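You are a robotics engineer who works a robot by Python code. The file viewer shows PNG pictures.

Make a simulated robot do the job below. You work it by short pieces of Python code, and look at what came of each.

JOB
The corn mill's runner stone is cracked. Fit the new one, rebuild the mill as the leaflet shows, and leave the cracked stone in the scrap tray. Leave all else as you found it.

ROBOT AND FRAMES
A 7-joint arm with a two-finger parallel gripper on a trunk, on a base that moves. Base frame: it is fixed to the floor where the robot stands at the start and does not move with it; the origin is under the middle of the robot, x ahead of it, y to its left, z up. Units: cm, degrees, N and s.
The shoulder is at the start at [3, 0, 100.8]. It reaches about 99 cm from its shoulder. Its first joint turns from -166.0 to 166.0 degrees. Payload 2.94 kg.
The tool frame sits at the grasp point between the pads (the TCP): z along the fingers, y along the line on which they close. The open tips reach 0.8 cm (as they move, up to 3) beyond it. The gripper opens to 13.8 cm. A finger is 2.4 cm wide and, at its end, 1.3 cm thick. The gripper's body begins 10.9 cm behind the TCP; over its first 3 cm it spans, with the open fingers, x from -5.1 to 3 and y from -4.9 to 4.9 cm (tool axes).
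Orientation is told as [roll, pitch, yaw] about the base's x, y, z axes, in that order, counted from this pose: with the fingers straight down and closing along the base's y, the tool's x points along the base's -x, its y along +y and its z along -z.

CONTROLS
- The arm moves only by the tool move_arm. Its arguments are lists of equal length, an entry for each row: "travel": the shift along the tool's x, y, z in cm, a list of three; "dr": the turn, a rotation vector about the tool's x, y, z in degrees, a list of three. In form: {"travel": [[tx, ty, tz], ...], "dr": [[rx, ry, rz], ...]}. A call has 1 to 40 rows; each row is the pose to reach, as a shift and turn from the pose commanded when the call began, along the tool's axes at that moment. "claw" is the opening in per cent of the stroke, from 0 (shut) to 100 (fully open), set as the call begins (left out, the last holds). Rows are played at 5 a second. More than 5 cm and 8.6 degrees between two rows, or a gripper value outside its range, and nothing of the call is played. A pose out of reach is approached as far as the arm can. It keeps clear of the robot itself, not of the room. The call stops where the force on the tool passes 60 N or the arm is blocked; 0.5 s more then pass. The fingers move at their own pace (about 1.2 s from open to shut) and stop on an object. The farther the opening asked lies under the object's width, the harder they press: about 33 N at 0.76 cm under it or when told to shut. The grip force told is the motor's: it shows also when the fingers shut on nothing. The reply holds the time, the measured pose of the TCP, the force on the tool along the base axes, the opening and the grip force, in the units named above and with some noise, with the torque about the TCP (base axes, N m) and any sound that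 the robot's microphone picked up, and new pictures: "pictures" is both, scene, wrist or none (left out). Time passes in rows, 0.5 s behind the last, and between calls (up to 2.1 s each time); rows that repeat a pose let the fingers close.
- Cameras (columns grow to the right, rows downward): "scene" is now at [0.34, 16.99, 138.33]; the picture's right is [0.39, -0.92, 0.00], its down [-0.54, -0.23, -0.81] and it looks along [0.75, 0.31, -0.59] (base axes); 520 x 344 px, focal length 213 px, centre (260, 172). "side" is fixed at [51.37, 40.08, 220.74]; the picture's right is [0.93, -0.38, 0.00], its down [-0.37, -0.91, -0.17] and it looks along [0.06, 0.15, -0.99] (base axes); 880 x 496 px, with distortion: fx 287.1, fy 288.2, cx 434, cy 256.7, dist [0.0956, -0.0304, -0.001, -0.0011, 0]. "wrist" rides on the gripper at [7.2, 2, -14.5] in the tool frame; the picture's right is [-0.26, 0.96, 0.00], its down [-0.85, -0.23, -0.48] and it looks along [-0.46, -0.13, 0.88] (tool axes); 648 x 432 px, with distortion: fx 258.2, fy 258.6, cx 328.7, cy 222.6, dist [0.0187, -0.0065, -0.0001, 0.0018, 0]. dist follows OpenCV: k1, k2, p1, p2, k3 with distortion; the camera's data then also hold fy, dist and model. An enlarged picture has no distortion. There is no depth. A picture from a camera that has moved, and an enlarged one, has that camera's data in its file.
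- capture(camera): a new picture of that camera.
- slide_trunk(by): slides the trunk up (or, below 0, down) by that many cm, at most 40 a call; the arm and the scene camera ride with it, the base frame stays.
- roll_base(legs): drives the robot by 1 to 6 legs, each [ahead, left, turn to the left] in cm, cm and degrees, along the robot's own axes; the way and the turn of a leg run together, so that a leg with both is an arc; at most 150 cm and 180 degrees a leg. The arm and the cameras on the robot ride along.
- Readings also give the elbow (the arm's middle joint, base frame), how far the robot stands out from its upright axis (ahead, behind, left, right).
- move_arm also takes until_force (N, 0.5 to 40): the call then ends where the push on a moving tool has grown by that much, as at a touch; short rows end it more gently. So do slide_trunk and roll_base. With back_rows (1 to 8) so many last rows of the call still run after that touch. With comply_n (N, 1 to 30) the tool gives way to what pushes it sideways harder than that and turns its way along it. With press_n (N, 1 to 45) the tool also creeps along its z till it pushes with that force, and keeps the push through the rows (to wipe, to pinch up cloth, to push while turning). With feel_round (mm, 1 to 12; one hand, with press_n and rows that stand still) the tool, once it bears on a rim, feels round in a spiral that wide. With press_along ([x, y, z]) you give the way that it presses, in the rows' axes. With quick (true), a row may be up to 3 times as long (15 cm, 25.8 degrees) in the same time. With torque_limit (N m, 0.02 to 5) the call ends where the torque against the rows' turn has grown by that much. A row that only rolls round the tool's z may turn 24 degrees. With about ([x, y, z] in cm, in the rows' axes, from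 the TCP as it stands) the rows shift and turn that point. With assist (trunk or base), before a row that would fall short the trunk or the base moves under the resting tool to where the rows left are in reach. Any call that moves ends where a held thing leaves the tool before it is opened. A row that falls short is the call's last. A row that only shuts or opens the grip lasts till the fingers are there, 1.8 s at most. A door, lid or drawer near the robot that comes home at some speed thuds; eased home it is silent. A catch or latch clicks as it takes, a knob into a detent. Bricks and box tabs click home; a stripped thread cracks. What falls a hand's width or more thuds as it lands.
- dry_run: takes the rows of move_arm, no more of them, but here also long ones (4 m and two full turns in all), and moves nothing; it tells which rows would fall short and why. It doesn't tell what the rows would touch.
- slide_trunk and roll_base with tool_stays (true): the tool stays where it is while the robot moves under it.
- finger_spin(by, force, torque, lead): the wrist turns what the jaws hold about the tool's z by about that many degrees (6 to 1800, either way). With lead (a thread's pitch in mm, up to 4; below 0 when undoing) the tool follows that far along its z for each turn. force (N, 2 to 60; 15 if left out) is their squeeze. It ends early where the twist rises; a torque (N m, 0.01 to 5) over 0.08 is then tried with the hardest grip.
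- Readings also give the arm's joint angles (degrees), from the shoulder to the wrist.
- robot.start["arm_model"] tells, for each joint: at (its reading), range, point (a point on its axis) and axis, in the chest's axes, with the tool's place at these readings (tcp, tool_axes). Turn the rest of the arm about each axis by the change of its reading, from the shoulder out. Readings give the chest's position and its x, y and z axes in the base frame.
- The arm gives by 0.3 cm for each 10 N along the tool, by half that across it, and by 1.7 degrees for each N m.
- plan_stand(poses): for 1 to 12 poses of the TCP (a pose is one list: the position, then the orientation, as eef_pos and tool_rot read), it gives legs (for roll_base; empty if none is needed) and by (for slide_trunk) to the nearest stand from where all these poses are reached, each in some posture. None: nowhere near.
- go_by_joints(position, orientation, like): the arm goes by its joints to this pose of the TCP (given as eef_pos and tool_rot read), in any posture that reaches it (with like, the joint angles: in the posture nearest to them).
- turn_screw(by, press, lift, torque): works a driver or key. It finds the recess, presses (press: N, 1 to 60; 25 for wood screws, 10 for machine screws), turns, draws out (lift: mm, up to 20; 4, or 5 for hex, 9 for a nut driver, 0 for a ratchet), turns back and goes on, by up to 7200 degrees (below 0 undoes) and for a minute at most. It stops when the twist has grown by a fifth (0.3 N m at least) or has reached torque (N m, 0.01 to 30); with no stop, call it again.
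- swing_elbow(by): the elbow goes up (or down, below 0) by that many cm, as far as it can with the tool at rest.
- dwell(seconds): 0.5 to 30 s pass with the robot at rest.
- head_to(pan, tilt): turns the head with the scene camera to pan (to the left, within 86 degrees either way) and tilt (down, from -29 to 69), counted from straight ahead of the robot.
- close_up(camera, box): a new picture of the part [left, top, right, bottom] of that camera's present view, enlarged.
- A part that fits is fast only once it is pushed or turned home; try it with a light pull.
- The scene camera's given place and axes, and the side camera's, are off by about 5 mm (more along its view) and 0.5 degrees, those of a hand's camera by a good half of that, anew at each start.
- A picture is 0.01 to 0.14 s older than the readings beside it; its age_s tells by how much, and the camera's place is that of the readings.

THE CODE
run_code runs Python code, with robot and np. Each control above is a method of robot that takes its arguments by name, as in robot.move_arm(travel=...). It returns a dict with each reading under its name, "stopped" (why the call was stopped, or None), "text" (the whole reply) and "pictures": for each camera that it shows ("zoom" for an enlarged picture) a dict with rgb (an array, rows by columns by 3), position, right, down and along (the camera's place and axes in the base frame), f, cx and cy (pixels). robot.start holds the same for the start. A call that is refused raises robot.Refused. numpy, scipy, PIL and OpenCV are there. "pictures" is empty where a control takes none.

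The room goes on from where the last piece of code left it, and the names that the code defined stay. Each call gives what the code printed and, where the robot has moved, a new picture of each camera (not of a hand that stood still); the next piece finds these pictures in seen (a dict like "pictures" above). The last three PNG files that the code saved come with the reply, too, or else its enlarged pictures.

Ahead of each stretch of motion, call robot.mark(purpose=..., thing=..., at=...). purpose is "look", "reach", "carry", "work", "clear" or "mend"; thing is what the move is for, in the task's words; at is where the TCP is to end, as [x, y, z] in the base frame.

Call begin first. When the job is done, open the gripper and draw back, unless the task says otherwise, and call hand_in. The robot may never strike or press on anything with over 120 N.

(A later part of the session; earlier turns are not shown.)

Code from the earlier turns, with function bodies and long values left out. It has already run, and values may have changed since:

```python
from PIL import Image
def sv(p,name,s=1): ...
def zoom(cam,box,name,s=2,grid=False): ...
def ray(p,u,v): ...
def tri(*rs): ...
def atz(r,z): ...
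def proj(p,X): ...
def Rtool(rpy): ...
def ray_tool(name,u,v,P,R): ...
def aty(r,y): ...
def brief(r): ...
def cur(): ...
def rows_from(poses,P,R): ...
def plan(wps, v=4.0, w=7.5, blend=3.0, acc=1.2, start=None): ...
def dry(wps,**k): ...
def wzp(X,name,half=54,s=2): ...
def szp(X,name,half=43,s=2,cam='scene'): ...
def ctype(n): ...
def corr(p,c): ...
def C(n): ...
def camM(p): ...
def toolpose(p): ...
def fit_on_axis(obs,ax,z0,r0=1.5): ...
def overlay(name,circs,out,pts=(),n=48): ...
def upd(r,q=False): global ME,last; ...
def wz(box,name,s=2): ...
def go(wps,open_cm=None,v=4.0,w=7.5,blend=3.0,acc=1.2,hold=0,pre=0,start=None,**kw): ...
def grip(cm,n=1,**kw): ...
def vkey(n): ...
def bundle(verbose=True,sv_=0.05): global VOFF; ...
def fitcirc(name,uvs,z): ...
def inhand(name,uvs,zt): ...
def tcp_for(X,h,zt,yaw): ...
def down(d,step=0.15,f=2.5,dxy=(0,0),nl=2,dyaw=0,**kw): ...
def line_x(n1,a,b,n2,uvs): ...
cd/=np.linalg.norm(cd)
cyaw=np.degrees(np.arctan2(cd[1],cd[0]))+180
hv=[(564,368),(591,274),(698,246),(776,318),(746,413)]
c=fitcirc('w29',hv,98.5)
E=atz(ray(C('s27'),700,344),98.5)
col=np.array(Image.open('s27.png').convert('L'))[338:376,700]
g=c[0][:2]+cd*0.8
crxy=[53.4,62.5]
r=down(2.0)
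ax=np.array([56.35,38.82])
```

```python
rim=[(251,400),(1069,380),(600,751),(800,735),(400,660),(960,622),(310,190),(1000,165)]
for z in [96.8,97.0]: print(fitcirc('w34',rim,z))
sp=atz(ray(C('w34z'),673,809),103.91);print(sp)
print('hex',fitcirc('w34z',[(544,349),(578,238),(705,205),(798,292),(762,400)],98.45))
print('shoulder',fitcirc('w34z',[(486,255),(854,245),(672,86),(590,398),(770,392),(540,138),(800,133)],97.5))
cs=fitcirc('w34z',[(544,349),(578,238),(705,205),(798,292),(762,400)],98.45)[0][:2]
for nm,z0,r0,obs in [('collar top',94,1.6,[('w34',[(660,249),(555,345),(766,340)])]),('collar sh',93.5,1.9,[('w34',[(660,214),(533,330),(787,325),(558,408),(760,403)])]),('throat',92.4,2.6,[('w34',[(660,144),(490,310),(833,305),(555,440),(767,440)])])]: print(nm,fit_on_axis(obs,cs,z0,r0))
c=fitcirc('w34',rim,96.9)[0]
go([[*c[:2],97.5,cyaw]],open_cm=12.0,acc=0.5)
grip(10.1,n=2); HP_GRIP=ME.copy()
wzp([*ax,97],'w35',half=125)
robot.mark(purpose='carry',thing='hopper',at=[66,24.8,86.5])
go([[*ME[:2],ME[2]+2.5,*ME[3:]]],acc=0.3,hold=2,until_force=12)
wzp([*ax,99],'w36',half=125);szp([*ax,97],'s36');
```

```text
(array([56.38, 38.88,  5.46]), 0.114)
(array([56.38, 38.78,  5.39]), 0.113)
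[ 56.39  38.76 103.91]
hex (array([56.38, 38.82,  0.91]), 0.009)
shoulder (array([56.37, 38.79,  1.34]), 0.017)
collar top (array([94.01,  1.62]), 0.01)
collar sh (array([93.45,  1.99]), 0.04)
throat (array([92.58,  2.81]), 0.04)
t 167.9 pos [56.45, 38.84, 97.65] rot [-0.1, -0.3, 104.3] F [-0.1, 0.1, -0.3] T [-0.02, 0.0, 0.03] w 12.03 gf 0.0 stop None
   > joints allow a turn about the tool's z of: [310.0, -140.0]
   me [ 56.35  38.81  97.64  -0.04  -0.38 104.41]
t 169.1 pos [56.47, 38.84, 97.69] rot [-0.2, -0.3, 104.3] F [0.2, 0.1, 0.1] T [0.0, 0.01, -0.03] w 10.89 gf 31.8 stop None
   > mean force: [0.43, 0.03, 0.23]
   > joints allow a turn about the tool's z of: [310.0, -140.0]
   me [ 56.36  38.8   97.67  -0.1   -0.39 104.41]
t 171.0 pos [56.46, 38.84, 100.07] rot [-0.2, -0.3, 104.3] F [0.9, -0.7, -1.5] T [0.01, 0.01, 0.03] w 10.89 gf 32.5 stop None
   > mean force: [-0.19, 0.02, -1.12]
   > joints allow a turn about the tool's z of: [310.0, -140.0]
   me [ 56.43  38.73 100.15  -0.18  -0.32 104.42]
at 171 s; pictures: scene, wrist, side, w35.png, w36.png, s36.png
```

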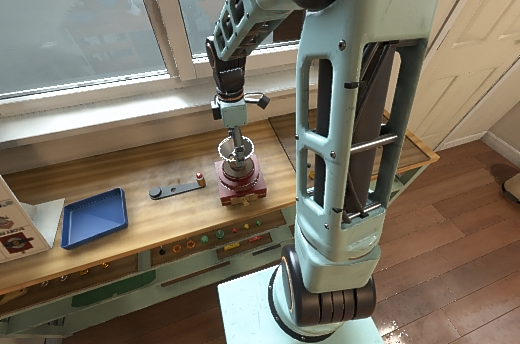

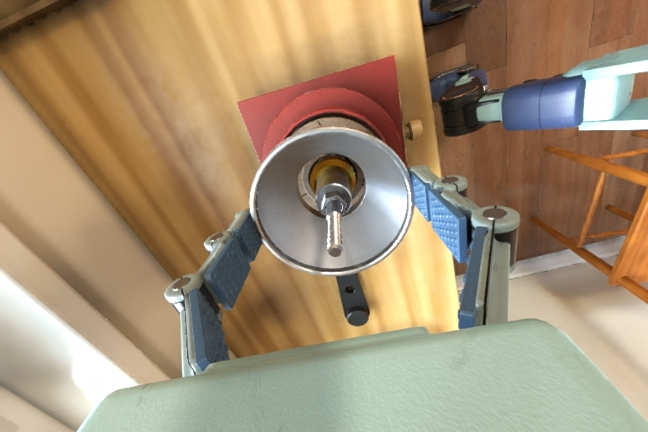

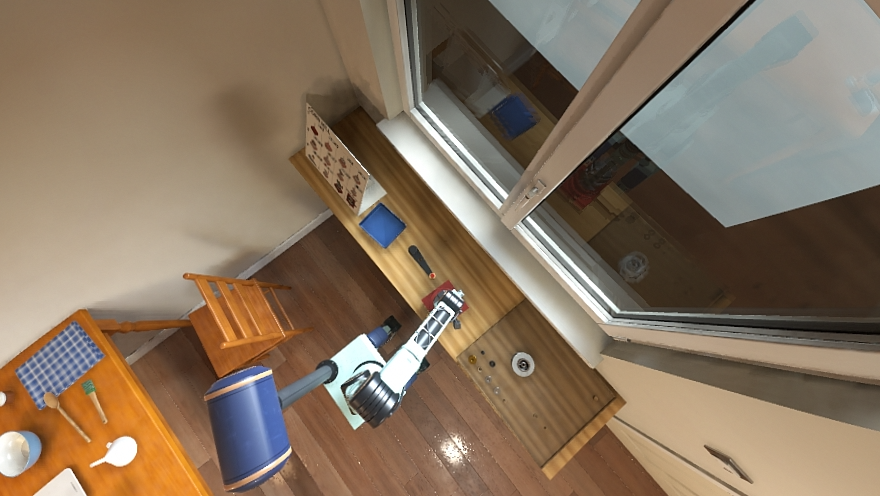

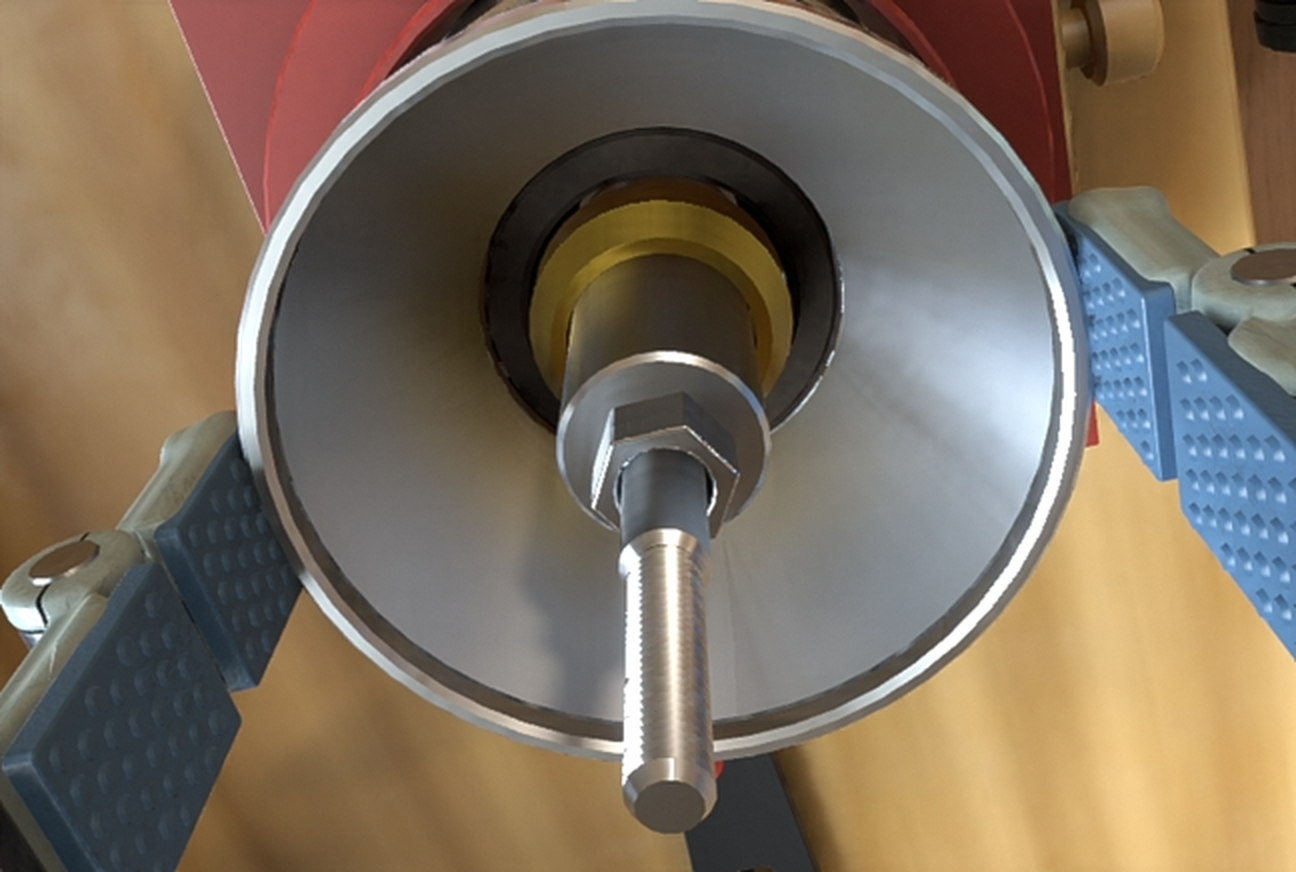

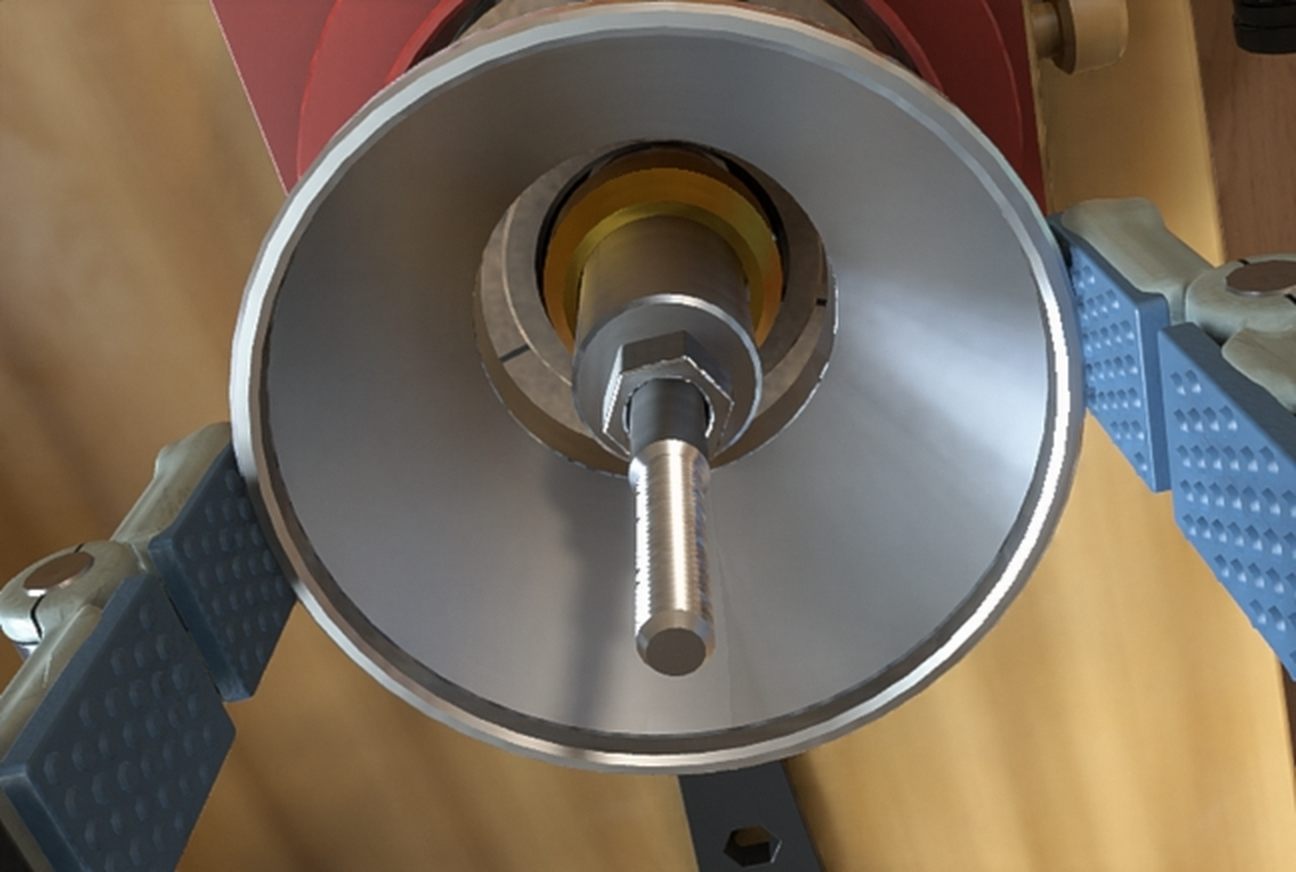

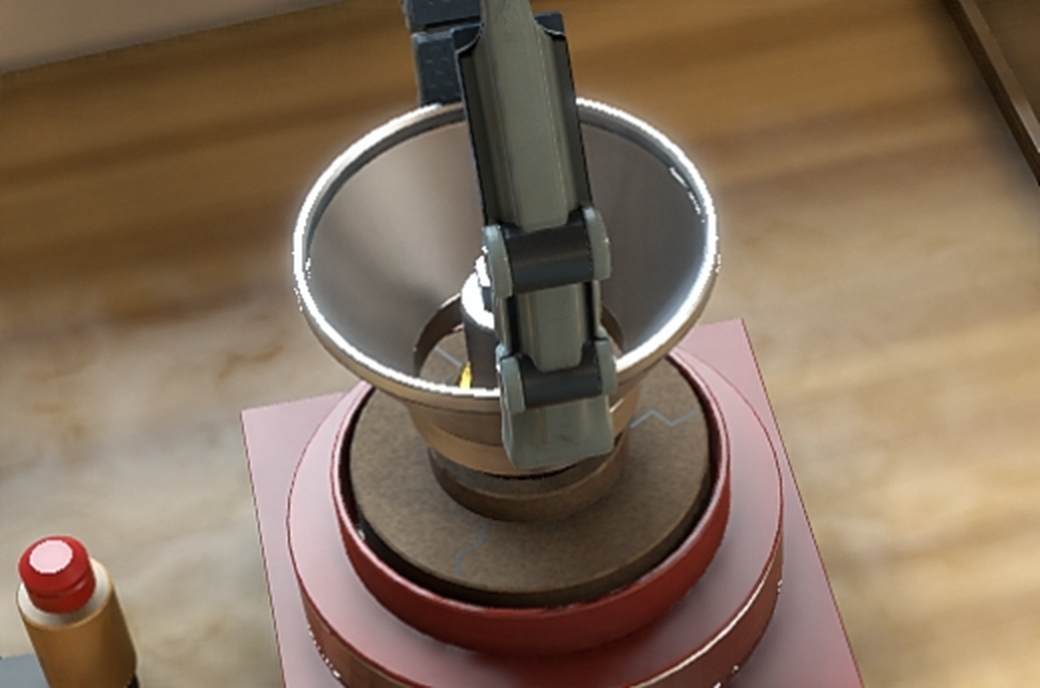

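```python
hpxy=[67.0,24.6]
go([[*ME[:2],111,*ME[3:]],[*ME[:2],114,cyaw],[*hpxy,113,cyaw],[*hpxy,87.6,cyaw]],blend=[0.2,1.5,6],acc=0.7,v=3.5)
r=down(2.0)
if r['stopped']:
    HP_SET=ME.copy()
    wzp([*ME[:2],86],'w37',half=125)
    robot.mark(purpose='clear',thing='hopper',at=ME[:3].tolist())
    grip(12.8)
wzp([*ME[:2],86],'w38',half=125);szp([*ax,96],'s38');szp([*ax,95],'t38',half=40,cam='side',s=1.3);
```

```text
t 175.6 pos [66.86, 24.42, 87.57] rot [-0.1, 0.1, 103.9] F [0.4, 0.5, -0.6] T [0.0, -0.01, -0.02] w 10.89 gf 32.7 stop None
   > joints allow a turn about the tool's z of: [320.0, -120.0]
   me [ 66.82  24.35  87.55   0.03   0.11 104.  ]
t 178.5 pos [66.74, 24.68, 86.41] rot [-0.2, 0.1, 103.9] F [-0.6, -1.0, 0.2] T [0.03, -0.01, -0.01] w 10.89 gf 31.8 stop stopped in row 12: the force on the tool changed by as much as was asked; the commanded pose now lies on the row's line, as far along as the tool got
   > joints allow a turn about the tool's z of: [320.0, -120.0]
   > stopped in row 12: the force on the tool changed by as much as was asked; the commanded pose now lies on the row's line, as far along as the tool got
   me [ 66.75  24.53  86.24  -0.01   0.09 104.01]
t 179.0 pos [66.73, 24.68, 86.41] rot [-0.2, 0.1, 103.9] F [0.0, 0.5, -0.9] T [0.02, -0.01, 0.0] w 12.83 gf 0.1 stop None
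   > mean force: [-0.28, -0.26, 0.15]
   > joints allow a turn about the tool's z of: [320.0, -120.0]
   me [ 66.75  24.53  86.24  -0.01   0.08 104.02]
at 179 s; pictures: scene, wrist, side, w38.png, s38.png, t38.png
```

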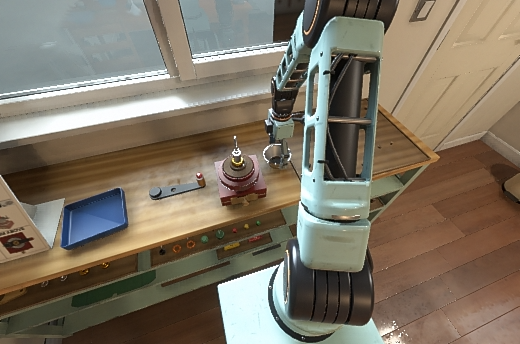

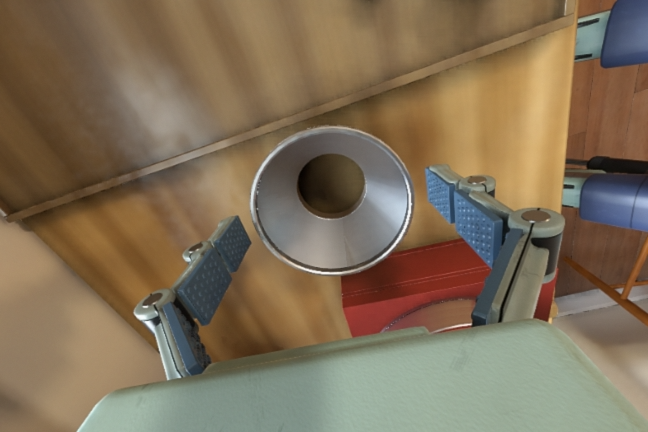

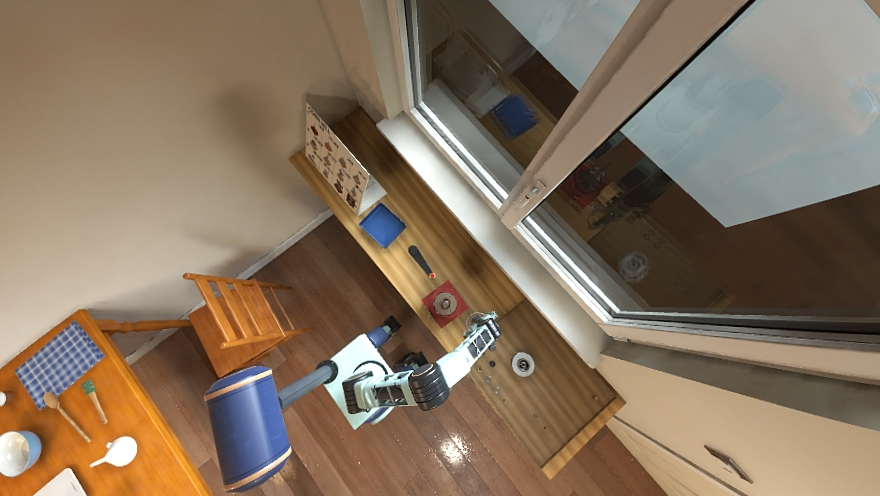

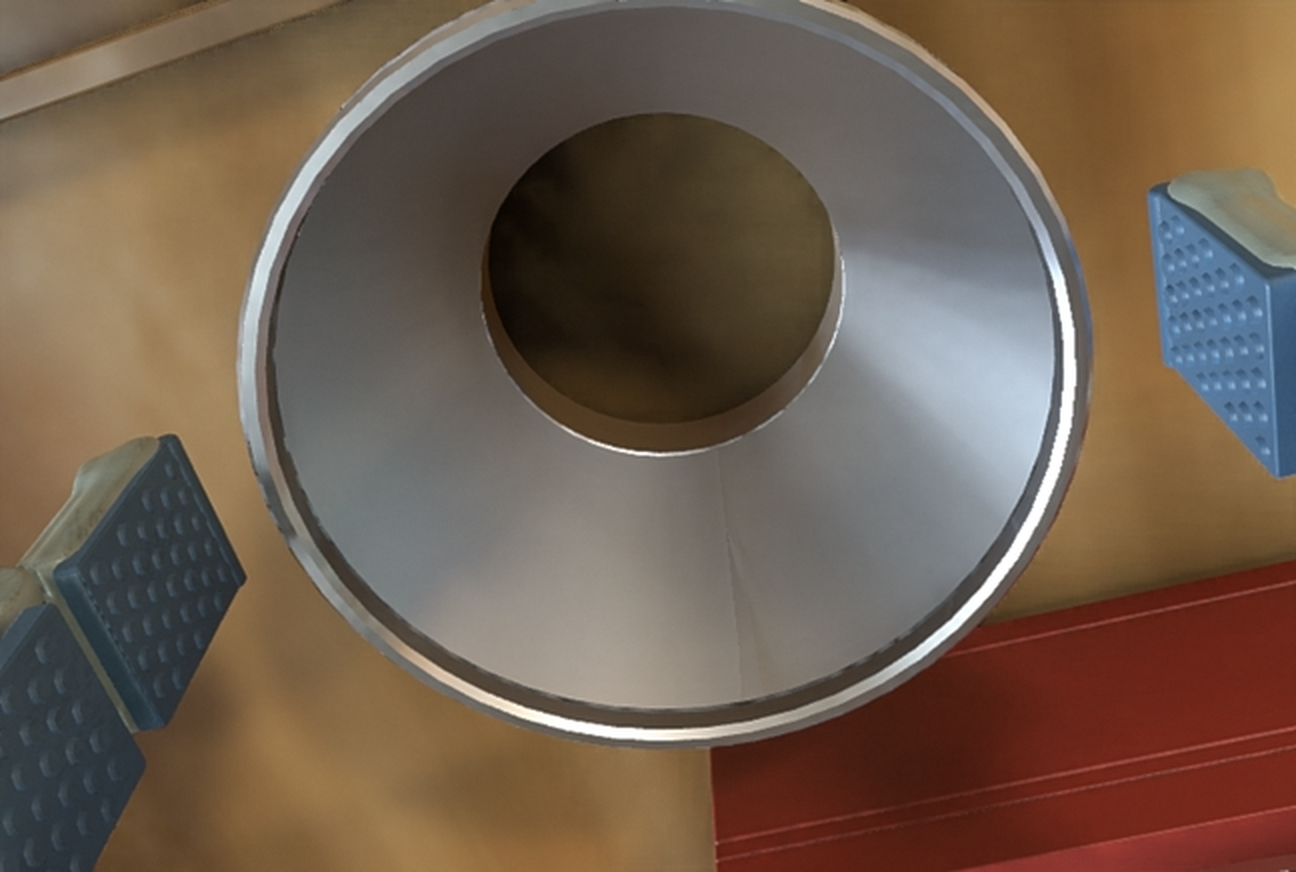

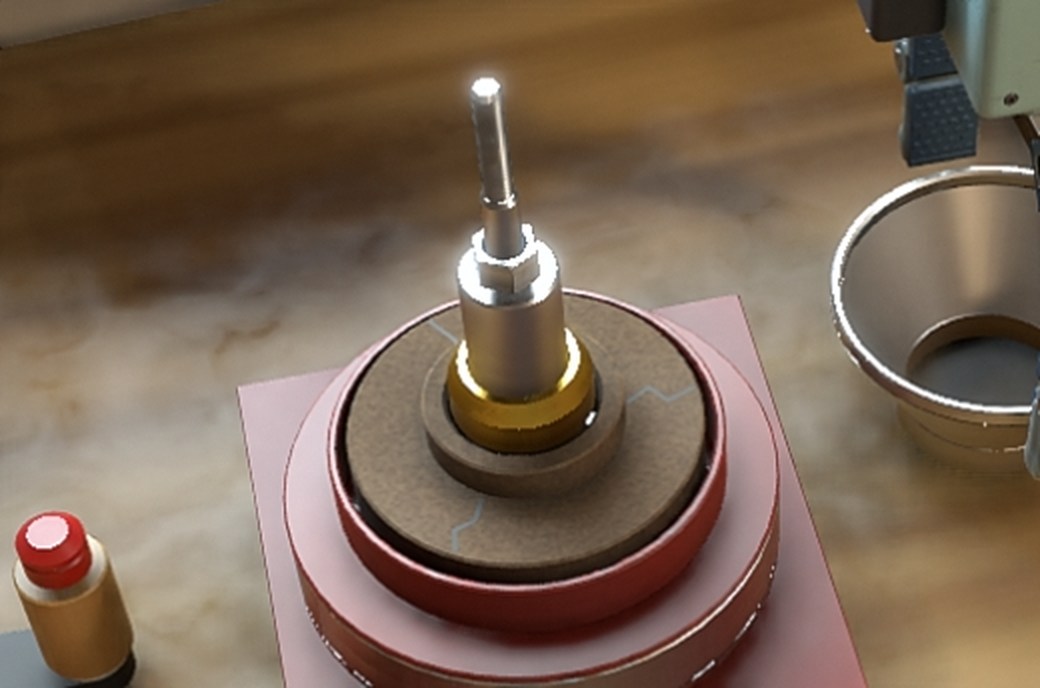

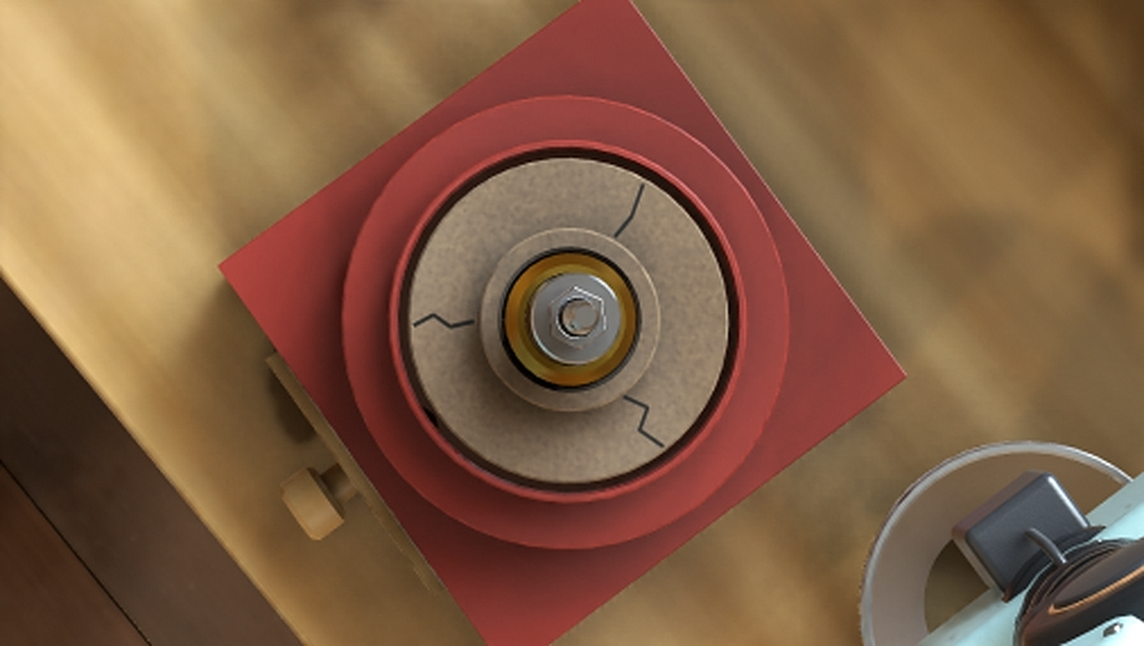

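```python
robot.mark(purpose='clear',thing='hopper',at=[*ME[:2],90])
go([[*ME[:2],90,cyaw]],acc=1.5)
robot.mark(purpose='reach',thing='drive sleeve with brass collar',at=[*ax,97.55])
go([[*ME[:2],102,cyaw],[62.5,30.5,110.5,cyaw],[*ax,110.5,cyaw],[*ax,98.4,cyaw]],blend=[4,3,2.5],hold=1,open_cm=4.4)
wzp([*ax,98],'w39',half=80);
```

```text
t 180.1 pos [66.86, 24.74, 90.19] rot [-0.2, 0.1, 103.9] F [-0.8, -0.5, -0.3] T [0.01, 0.03, 0.01] w 12.83 gf 0.2 stop None
   > joints allow a turn about the tool's z of: [320.0, -120.0]
   me [ 66.91  24.71  90.18  -0.03   0.03 103.87]
t 183.5 pos [56.2, 38.77, 98.41] rot [0.4, 0.0, 104.5] F [-0.7, -0.9, -0.8] T [0.01, -0.01, 0.02] w 4.37 gf 0.0 stop None
   > joints allow a turn about the tool's z of: [310.0, -140.0]
   me [ 56.12  38.6   98.43   0.34  -0.07 104.48]
at 184 s; pictures: scene, wrist, side, w39.png
```

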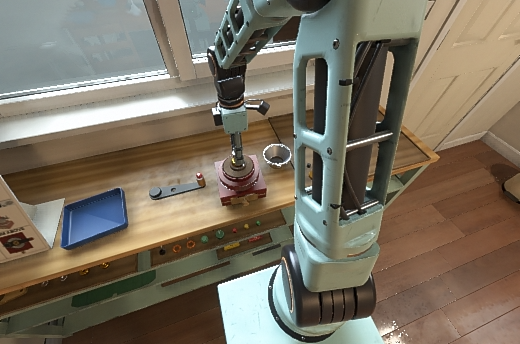

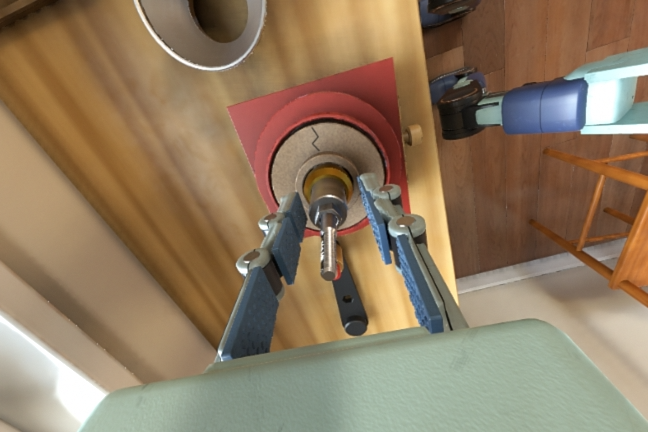

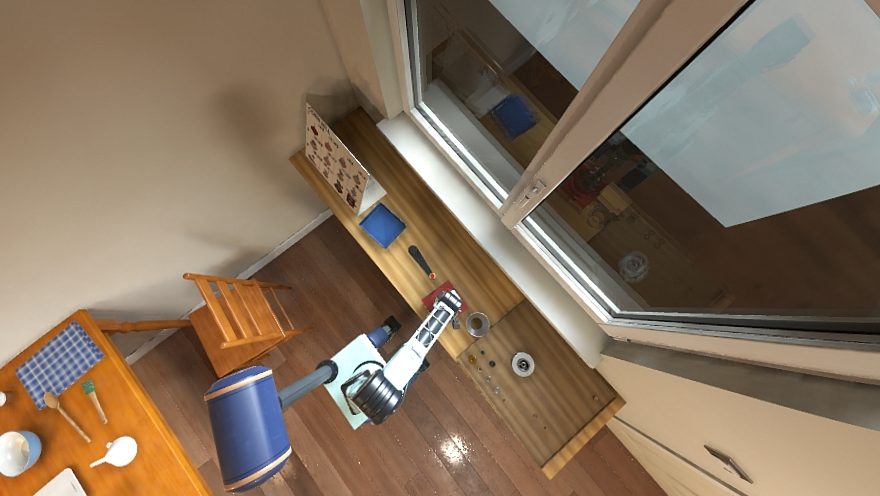

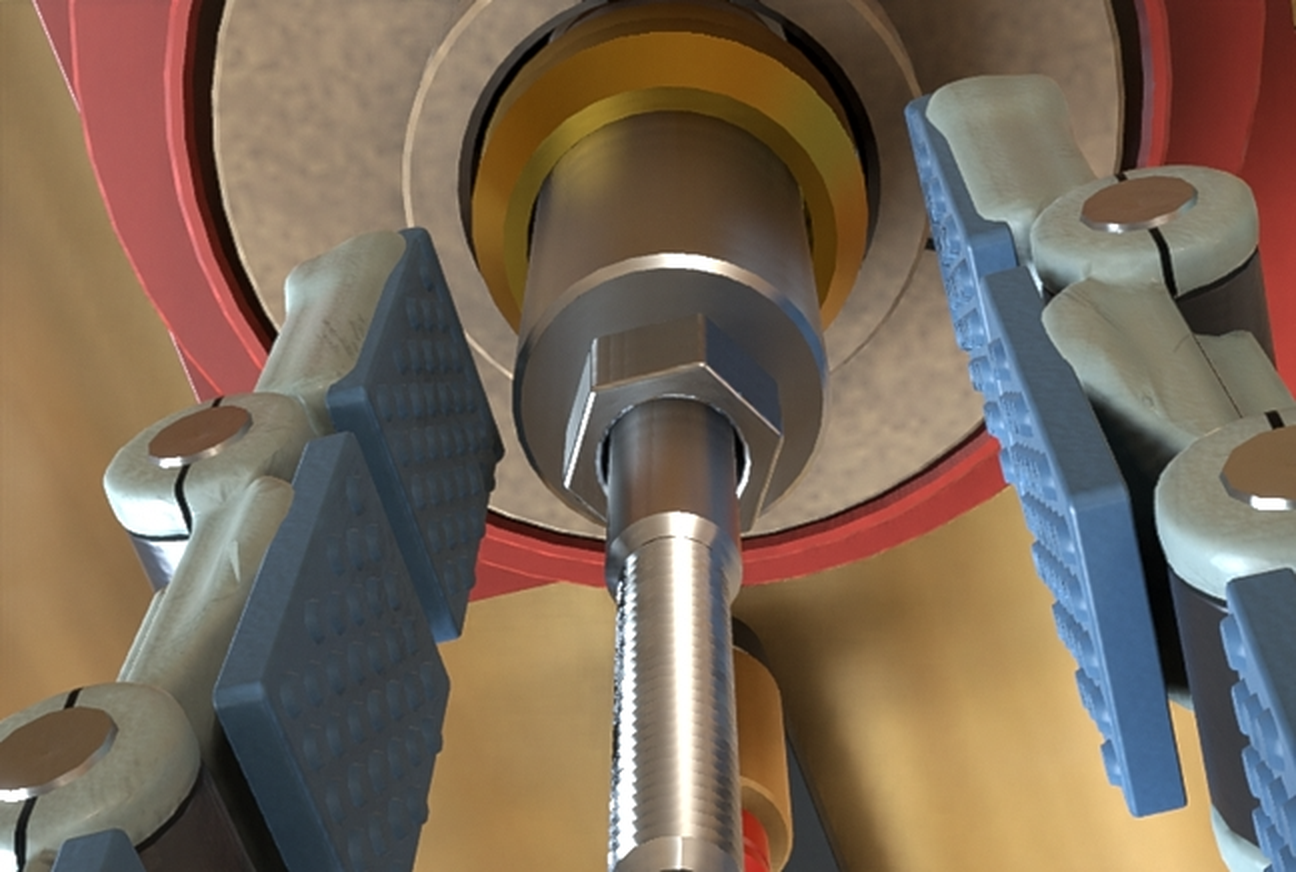

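```python
def hexang(name,uvs,z):
    c=fitcirc(name,uvs,z)[0]; V=np.array([atz(ray(C(name),*uv),z)[:2] for uv in uvs])-c[:2]
    a=np.arctan2(V[:,1],V[:,0]); return c,float(np.degrees(np.angle(np.mean(np.exp(6j*a))))/6%60)
c,a=hexang('w39',[(563,484),(593,390),(704,362),(785,436),(752,529)],98.45);print(c,a)
c2=fitcirc('w39',[(512,400),(831,390),(670,252),(604,525),(755,518)],97.5);print(c2)
go([[*(c[:2]+c2[0][:2])/2,97.55,cyaw]],open_cm=3.6,acc=0.5)
grip(1.8,n=2); SL_GRIP=ME.copy()
wzp([*ax,98],'w40',half=80)
robot.mark(purpose='carry',thing='drive sleeve with brass collar',at=[74,12,87.5])
go([[*ME[:2],ME[2]+4,*ME[3:]]],acc=0.3,hold=2,until_force=12)
wzp([*ax,102],'w41',half=80);szp([*ax,96],'s41');
```

```text
[56.34 38.85  0.9 ] 13.81069497355662
(array([56.35, 38.79,  1.33]), 0.004)
t 184.4 pos [56.48, 38.91, 97.58] rot [0.0, 0.2, 104.4] F [-0.3, 0.9, -0.7] T [-0.01, 0.02, -0.04] w 3.55 gf 0.0 stop None
   > joints allow a turn about the tool's z of: [310.0, -140.0]
   me [ 56.44  38.73  97.47  -0.12   0.04 104.38]
t 185.3 pos [56.33, 38.98, 97.48] rot [0.0, 0.2, 104.4] F [0.1, 0.0, -0.1] T [-0.01, -0.01, -0.02] w 2.57 gf 32.3 stop None
   > mean force: [0.1, -0.02, -0.07]
   > joints allow a turn about the tool's z of: [310.0, -140.0]
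   me [ 56.39  38.9   97.42  -0.03   0.13 104.27]
t 187.9 pos [56.39, 38.86, 101.53] rot [0.0, 0.2, 104.4] F [-1.1, 0.6, -1.0] T [0.03, 0.04, 0.0] w 2.57 gf 32.5 stop None
   > mean force: [-0.91, -0.54, -1.21]
   > joints allow a turn about the tool's z of: [260.0, -140.0]
   me [ 56.48  38.88 101.47  -0.17   0.07 104.37]
at 188 s; pictures: scene, wrist, side, w40.png, w41.png, s41.png
```

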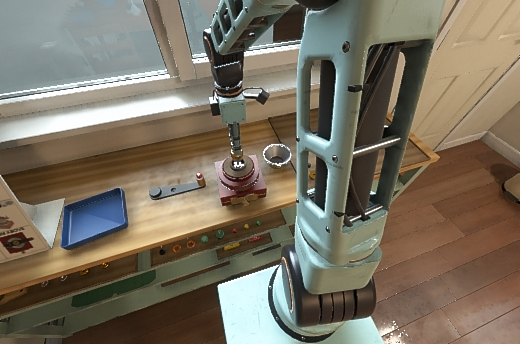

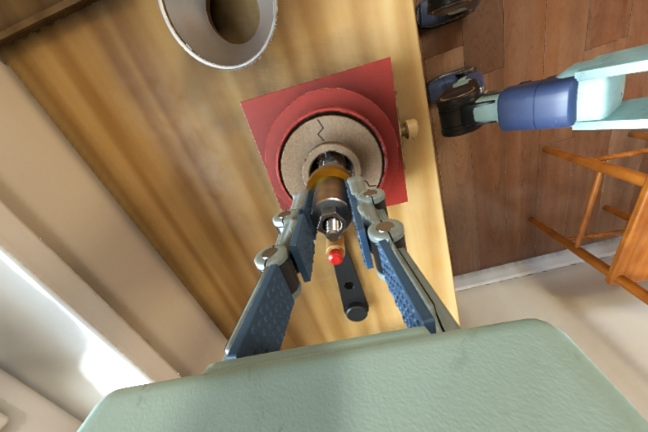

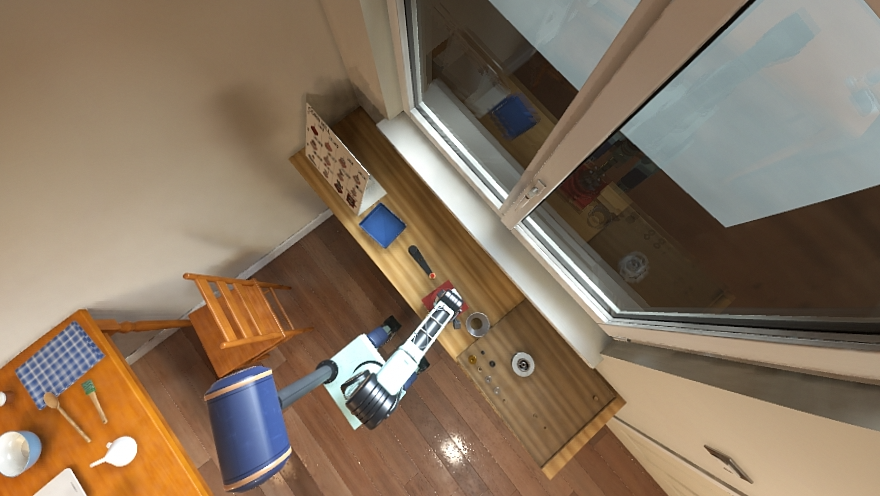

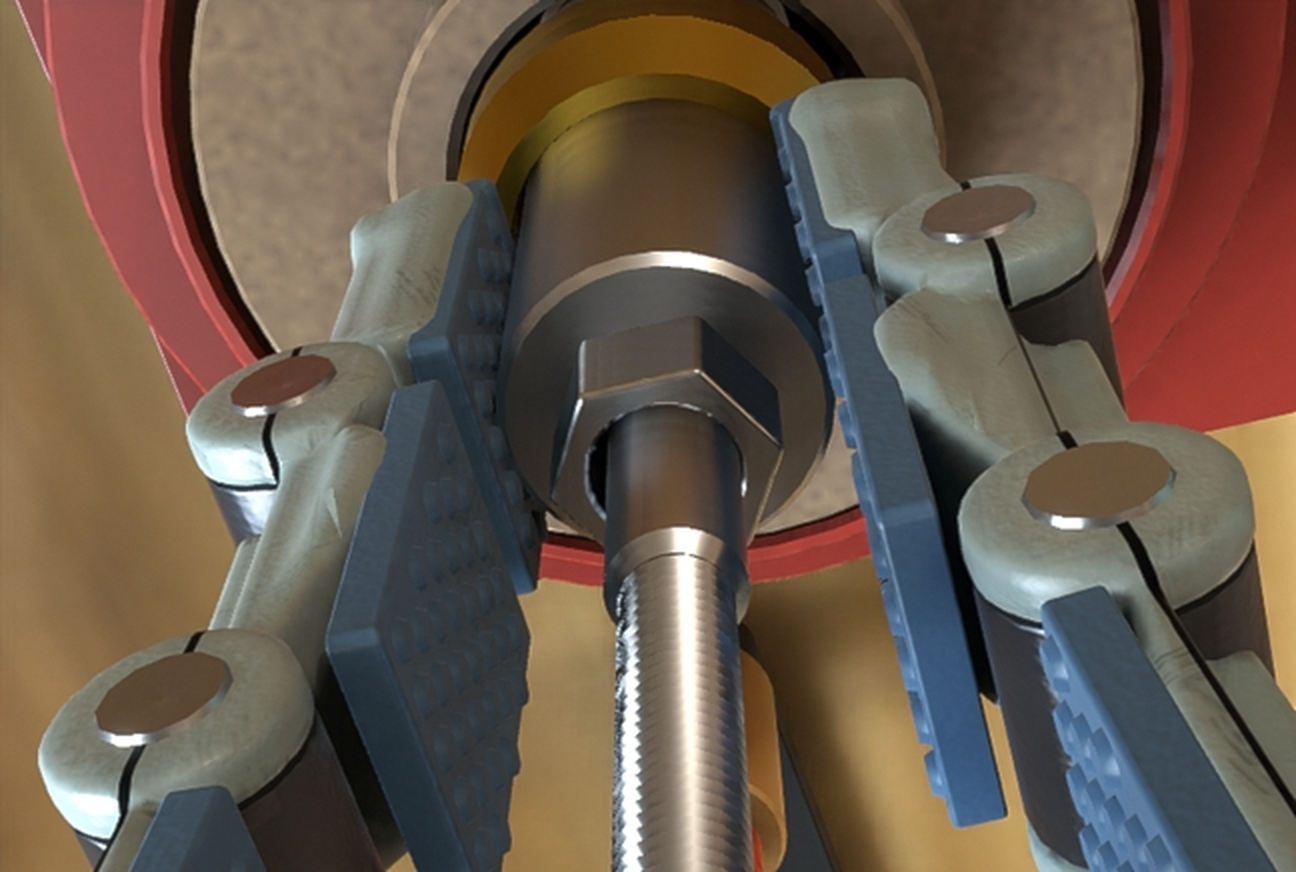

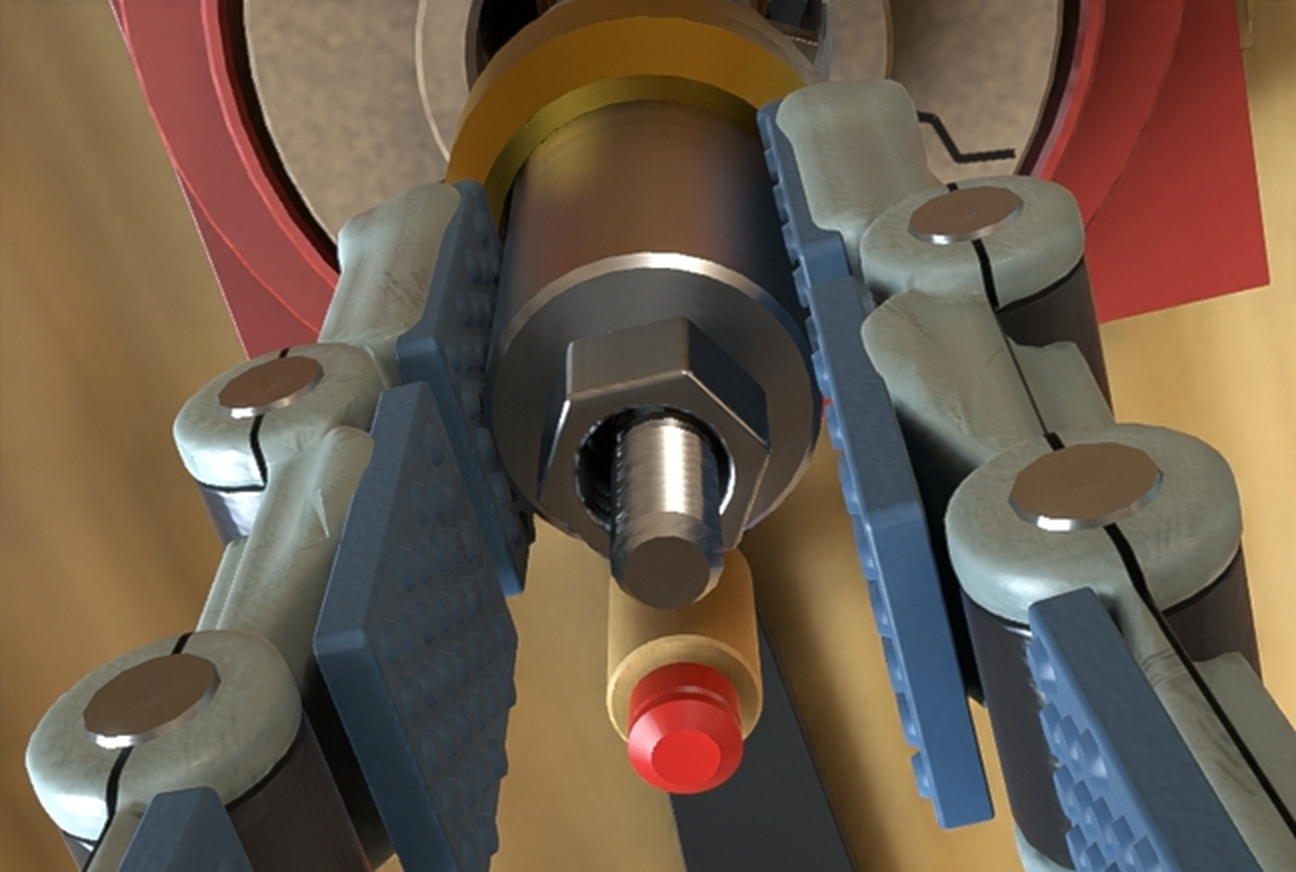

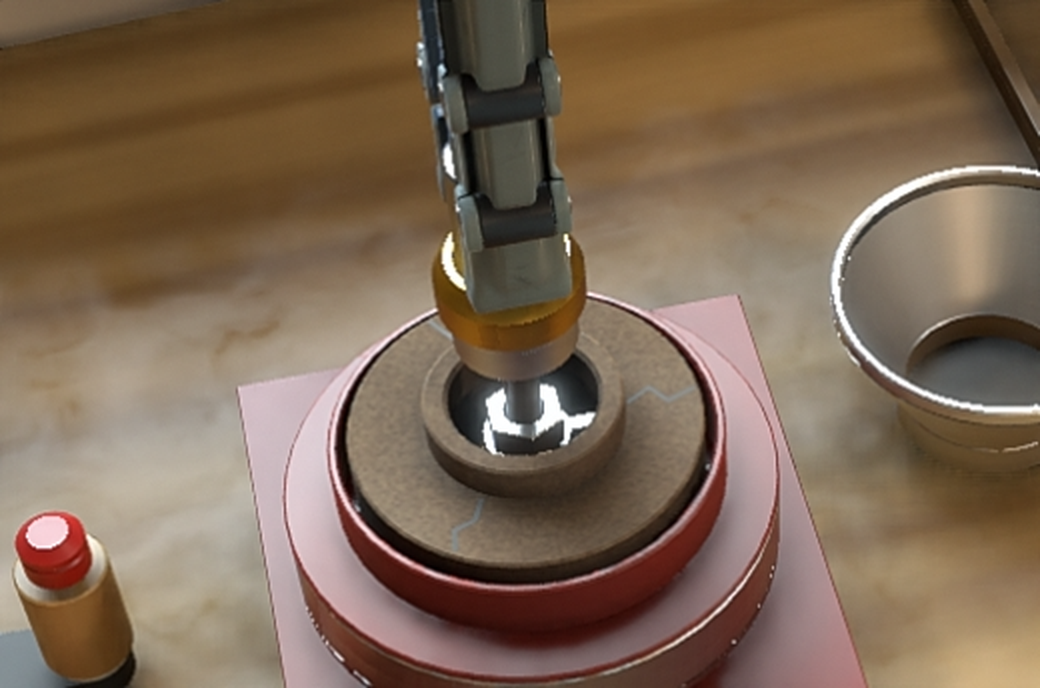

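```python
print(fit_on_axis([('s41',[(456,345),(520,381),(578,340),(480,372),(555,370)])],ax,95,1.6))
slxy=[73.5,12.0]
go([[ME[0]-0.08,ME[1]-0.04,111.8,*ME[3:]]],acc=0.5,v=1.6,hold=0)
szp([*ax,104],'s42');wzp([*ax,106],'w42',half=80)
go([[*ME[:2],113.5,cyaw],[*slxy,110,cyaw],[*slxy,88.4,cyaw]],blend=[0.8,8],acc=0.7,v=3.5)
r=down(2.0)
wzp([*ME[:2],87],'w43',half=80);
```

```text
(array([94.95,  1.66]), 0.04)
t 190.2 pos [56.29, 38.79, 111.71] rot [-0.2, 0.0, 104.4] F [-0.4, -0.6, -1.9] T [0.01, 0.0, 0.01] w 2.57 gf 32.6 stop None
   > joints allow a turn about the tool's z of: [250.0, -90.0]
   me [ 56.38  38.72 111.59  -0.07   0.05 104.43]
t 194.5 pos [73.54, 12.2, 88.51] rot [-0.1, 0.1, 103.9] F [0.1, -0.3, -1.5] T [0.0, 0.0, 0.03] w 2.57 gf 32.3 stop None
   > joints allow a turn about the tool's z of: [320.0, -90.0]
   me [ 73.39  12.15  88.49  -0.05   0.09 103.91]
t 197.5 pos [73.36, 11.98, 87.21] rot [-0.1, 0.1, 103.9] F [0.4, 0.1, -0.1] T [0.02, 0.0, -0.01] w 2.57 gf 32.7 stop stopped in row 12: the force on the tool changed by as much as was asked; the commanded pose now lies on the row's line, as far along as the tool got
   > joints allow a turn about the tool's z of: [320.0, -90.0]
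   > stopped in row 12: the force on the tool changed by as much as was asked; the commanded pose now lies on the row's line, as far along as the tool got
   me [ 73.44  11.92  87.12  -0.08   0.09 104.01]
at 197 s; pictures: scene, wrist, side, s42.png, w42.png, w43.png
```

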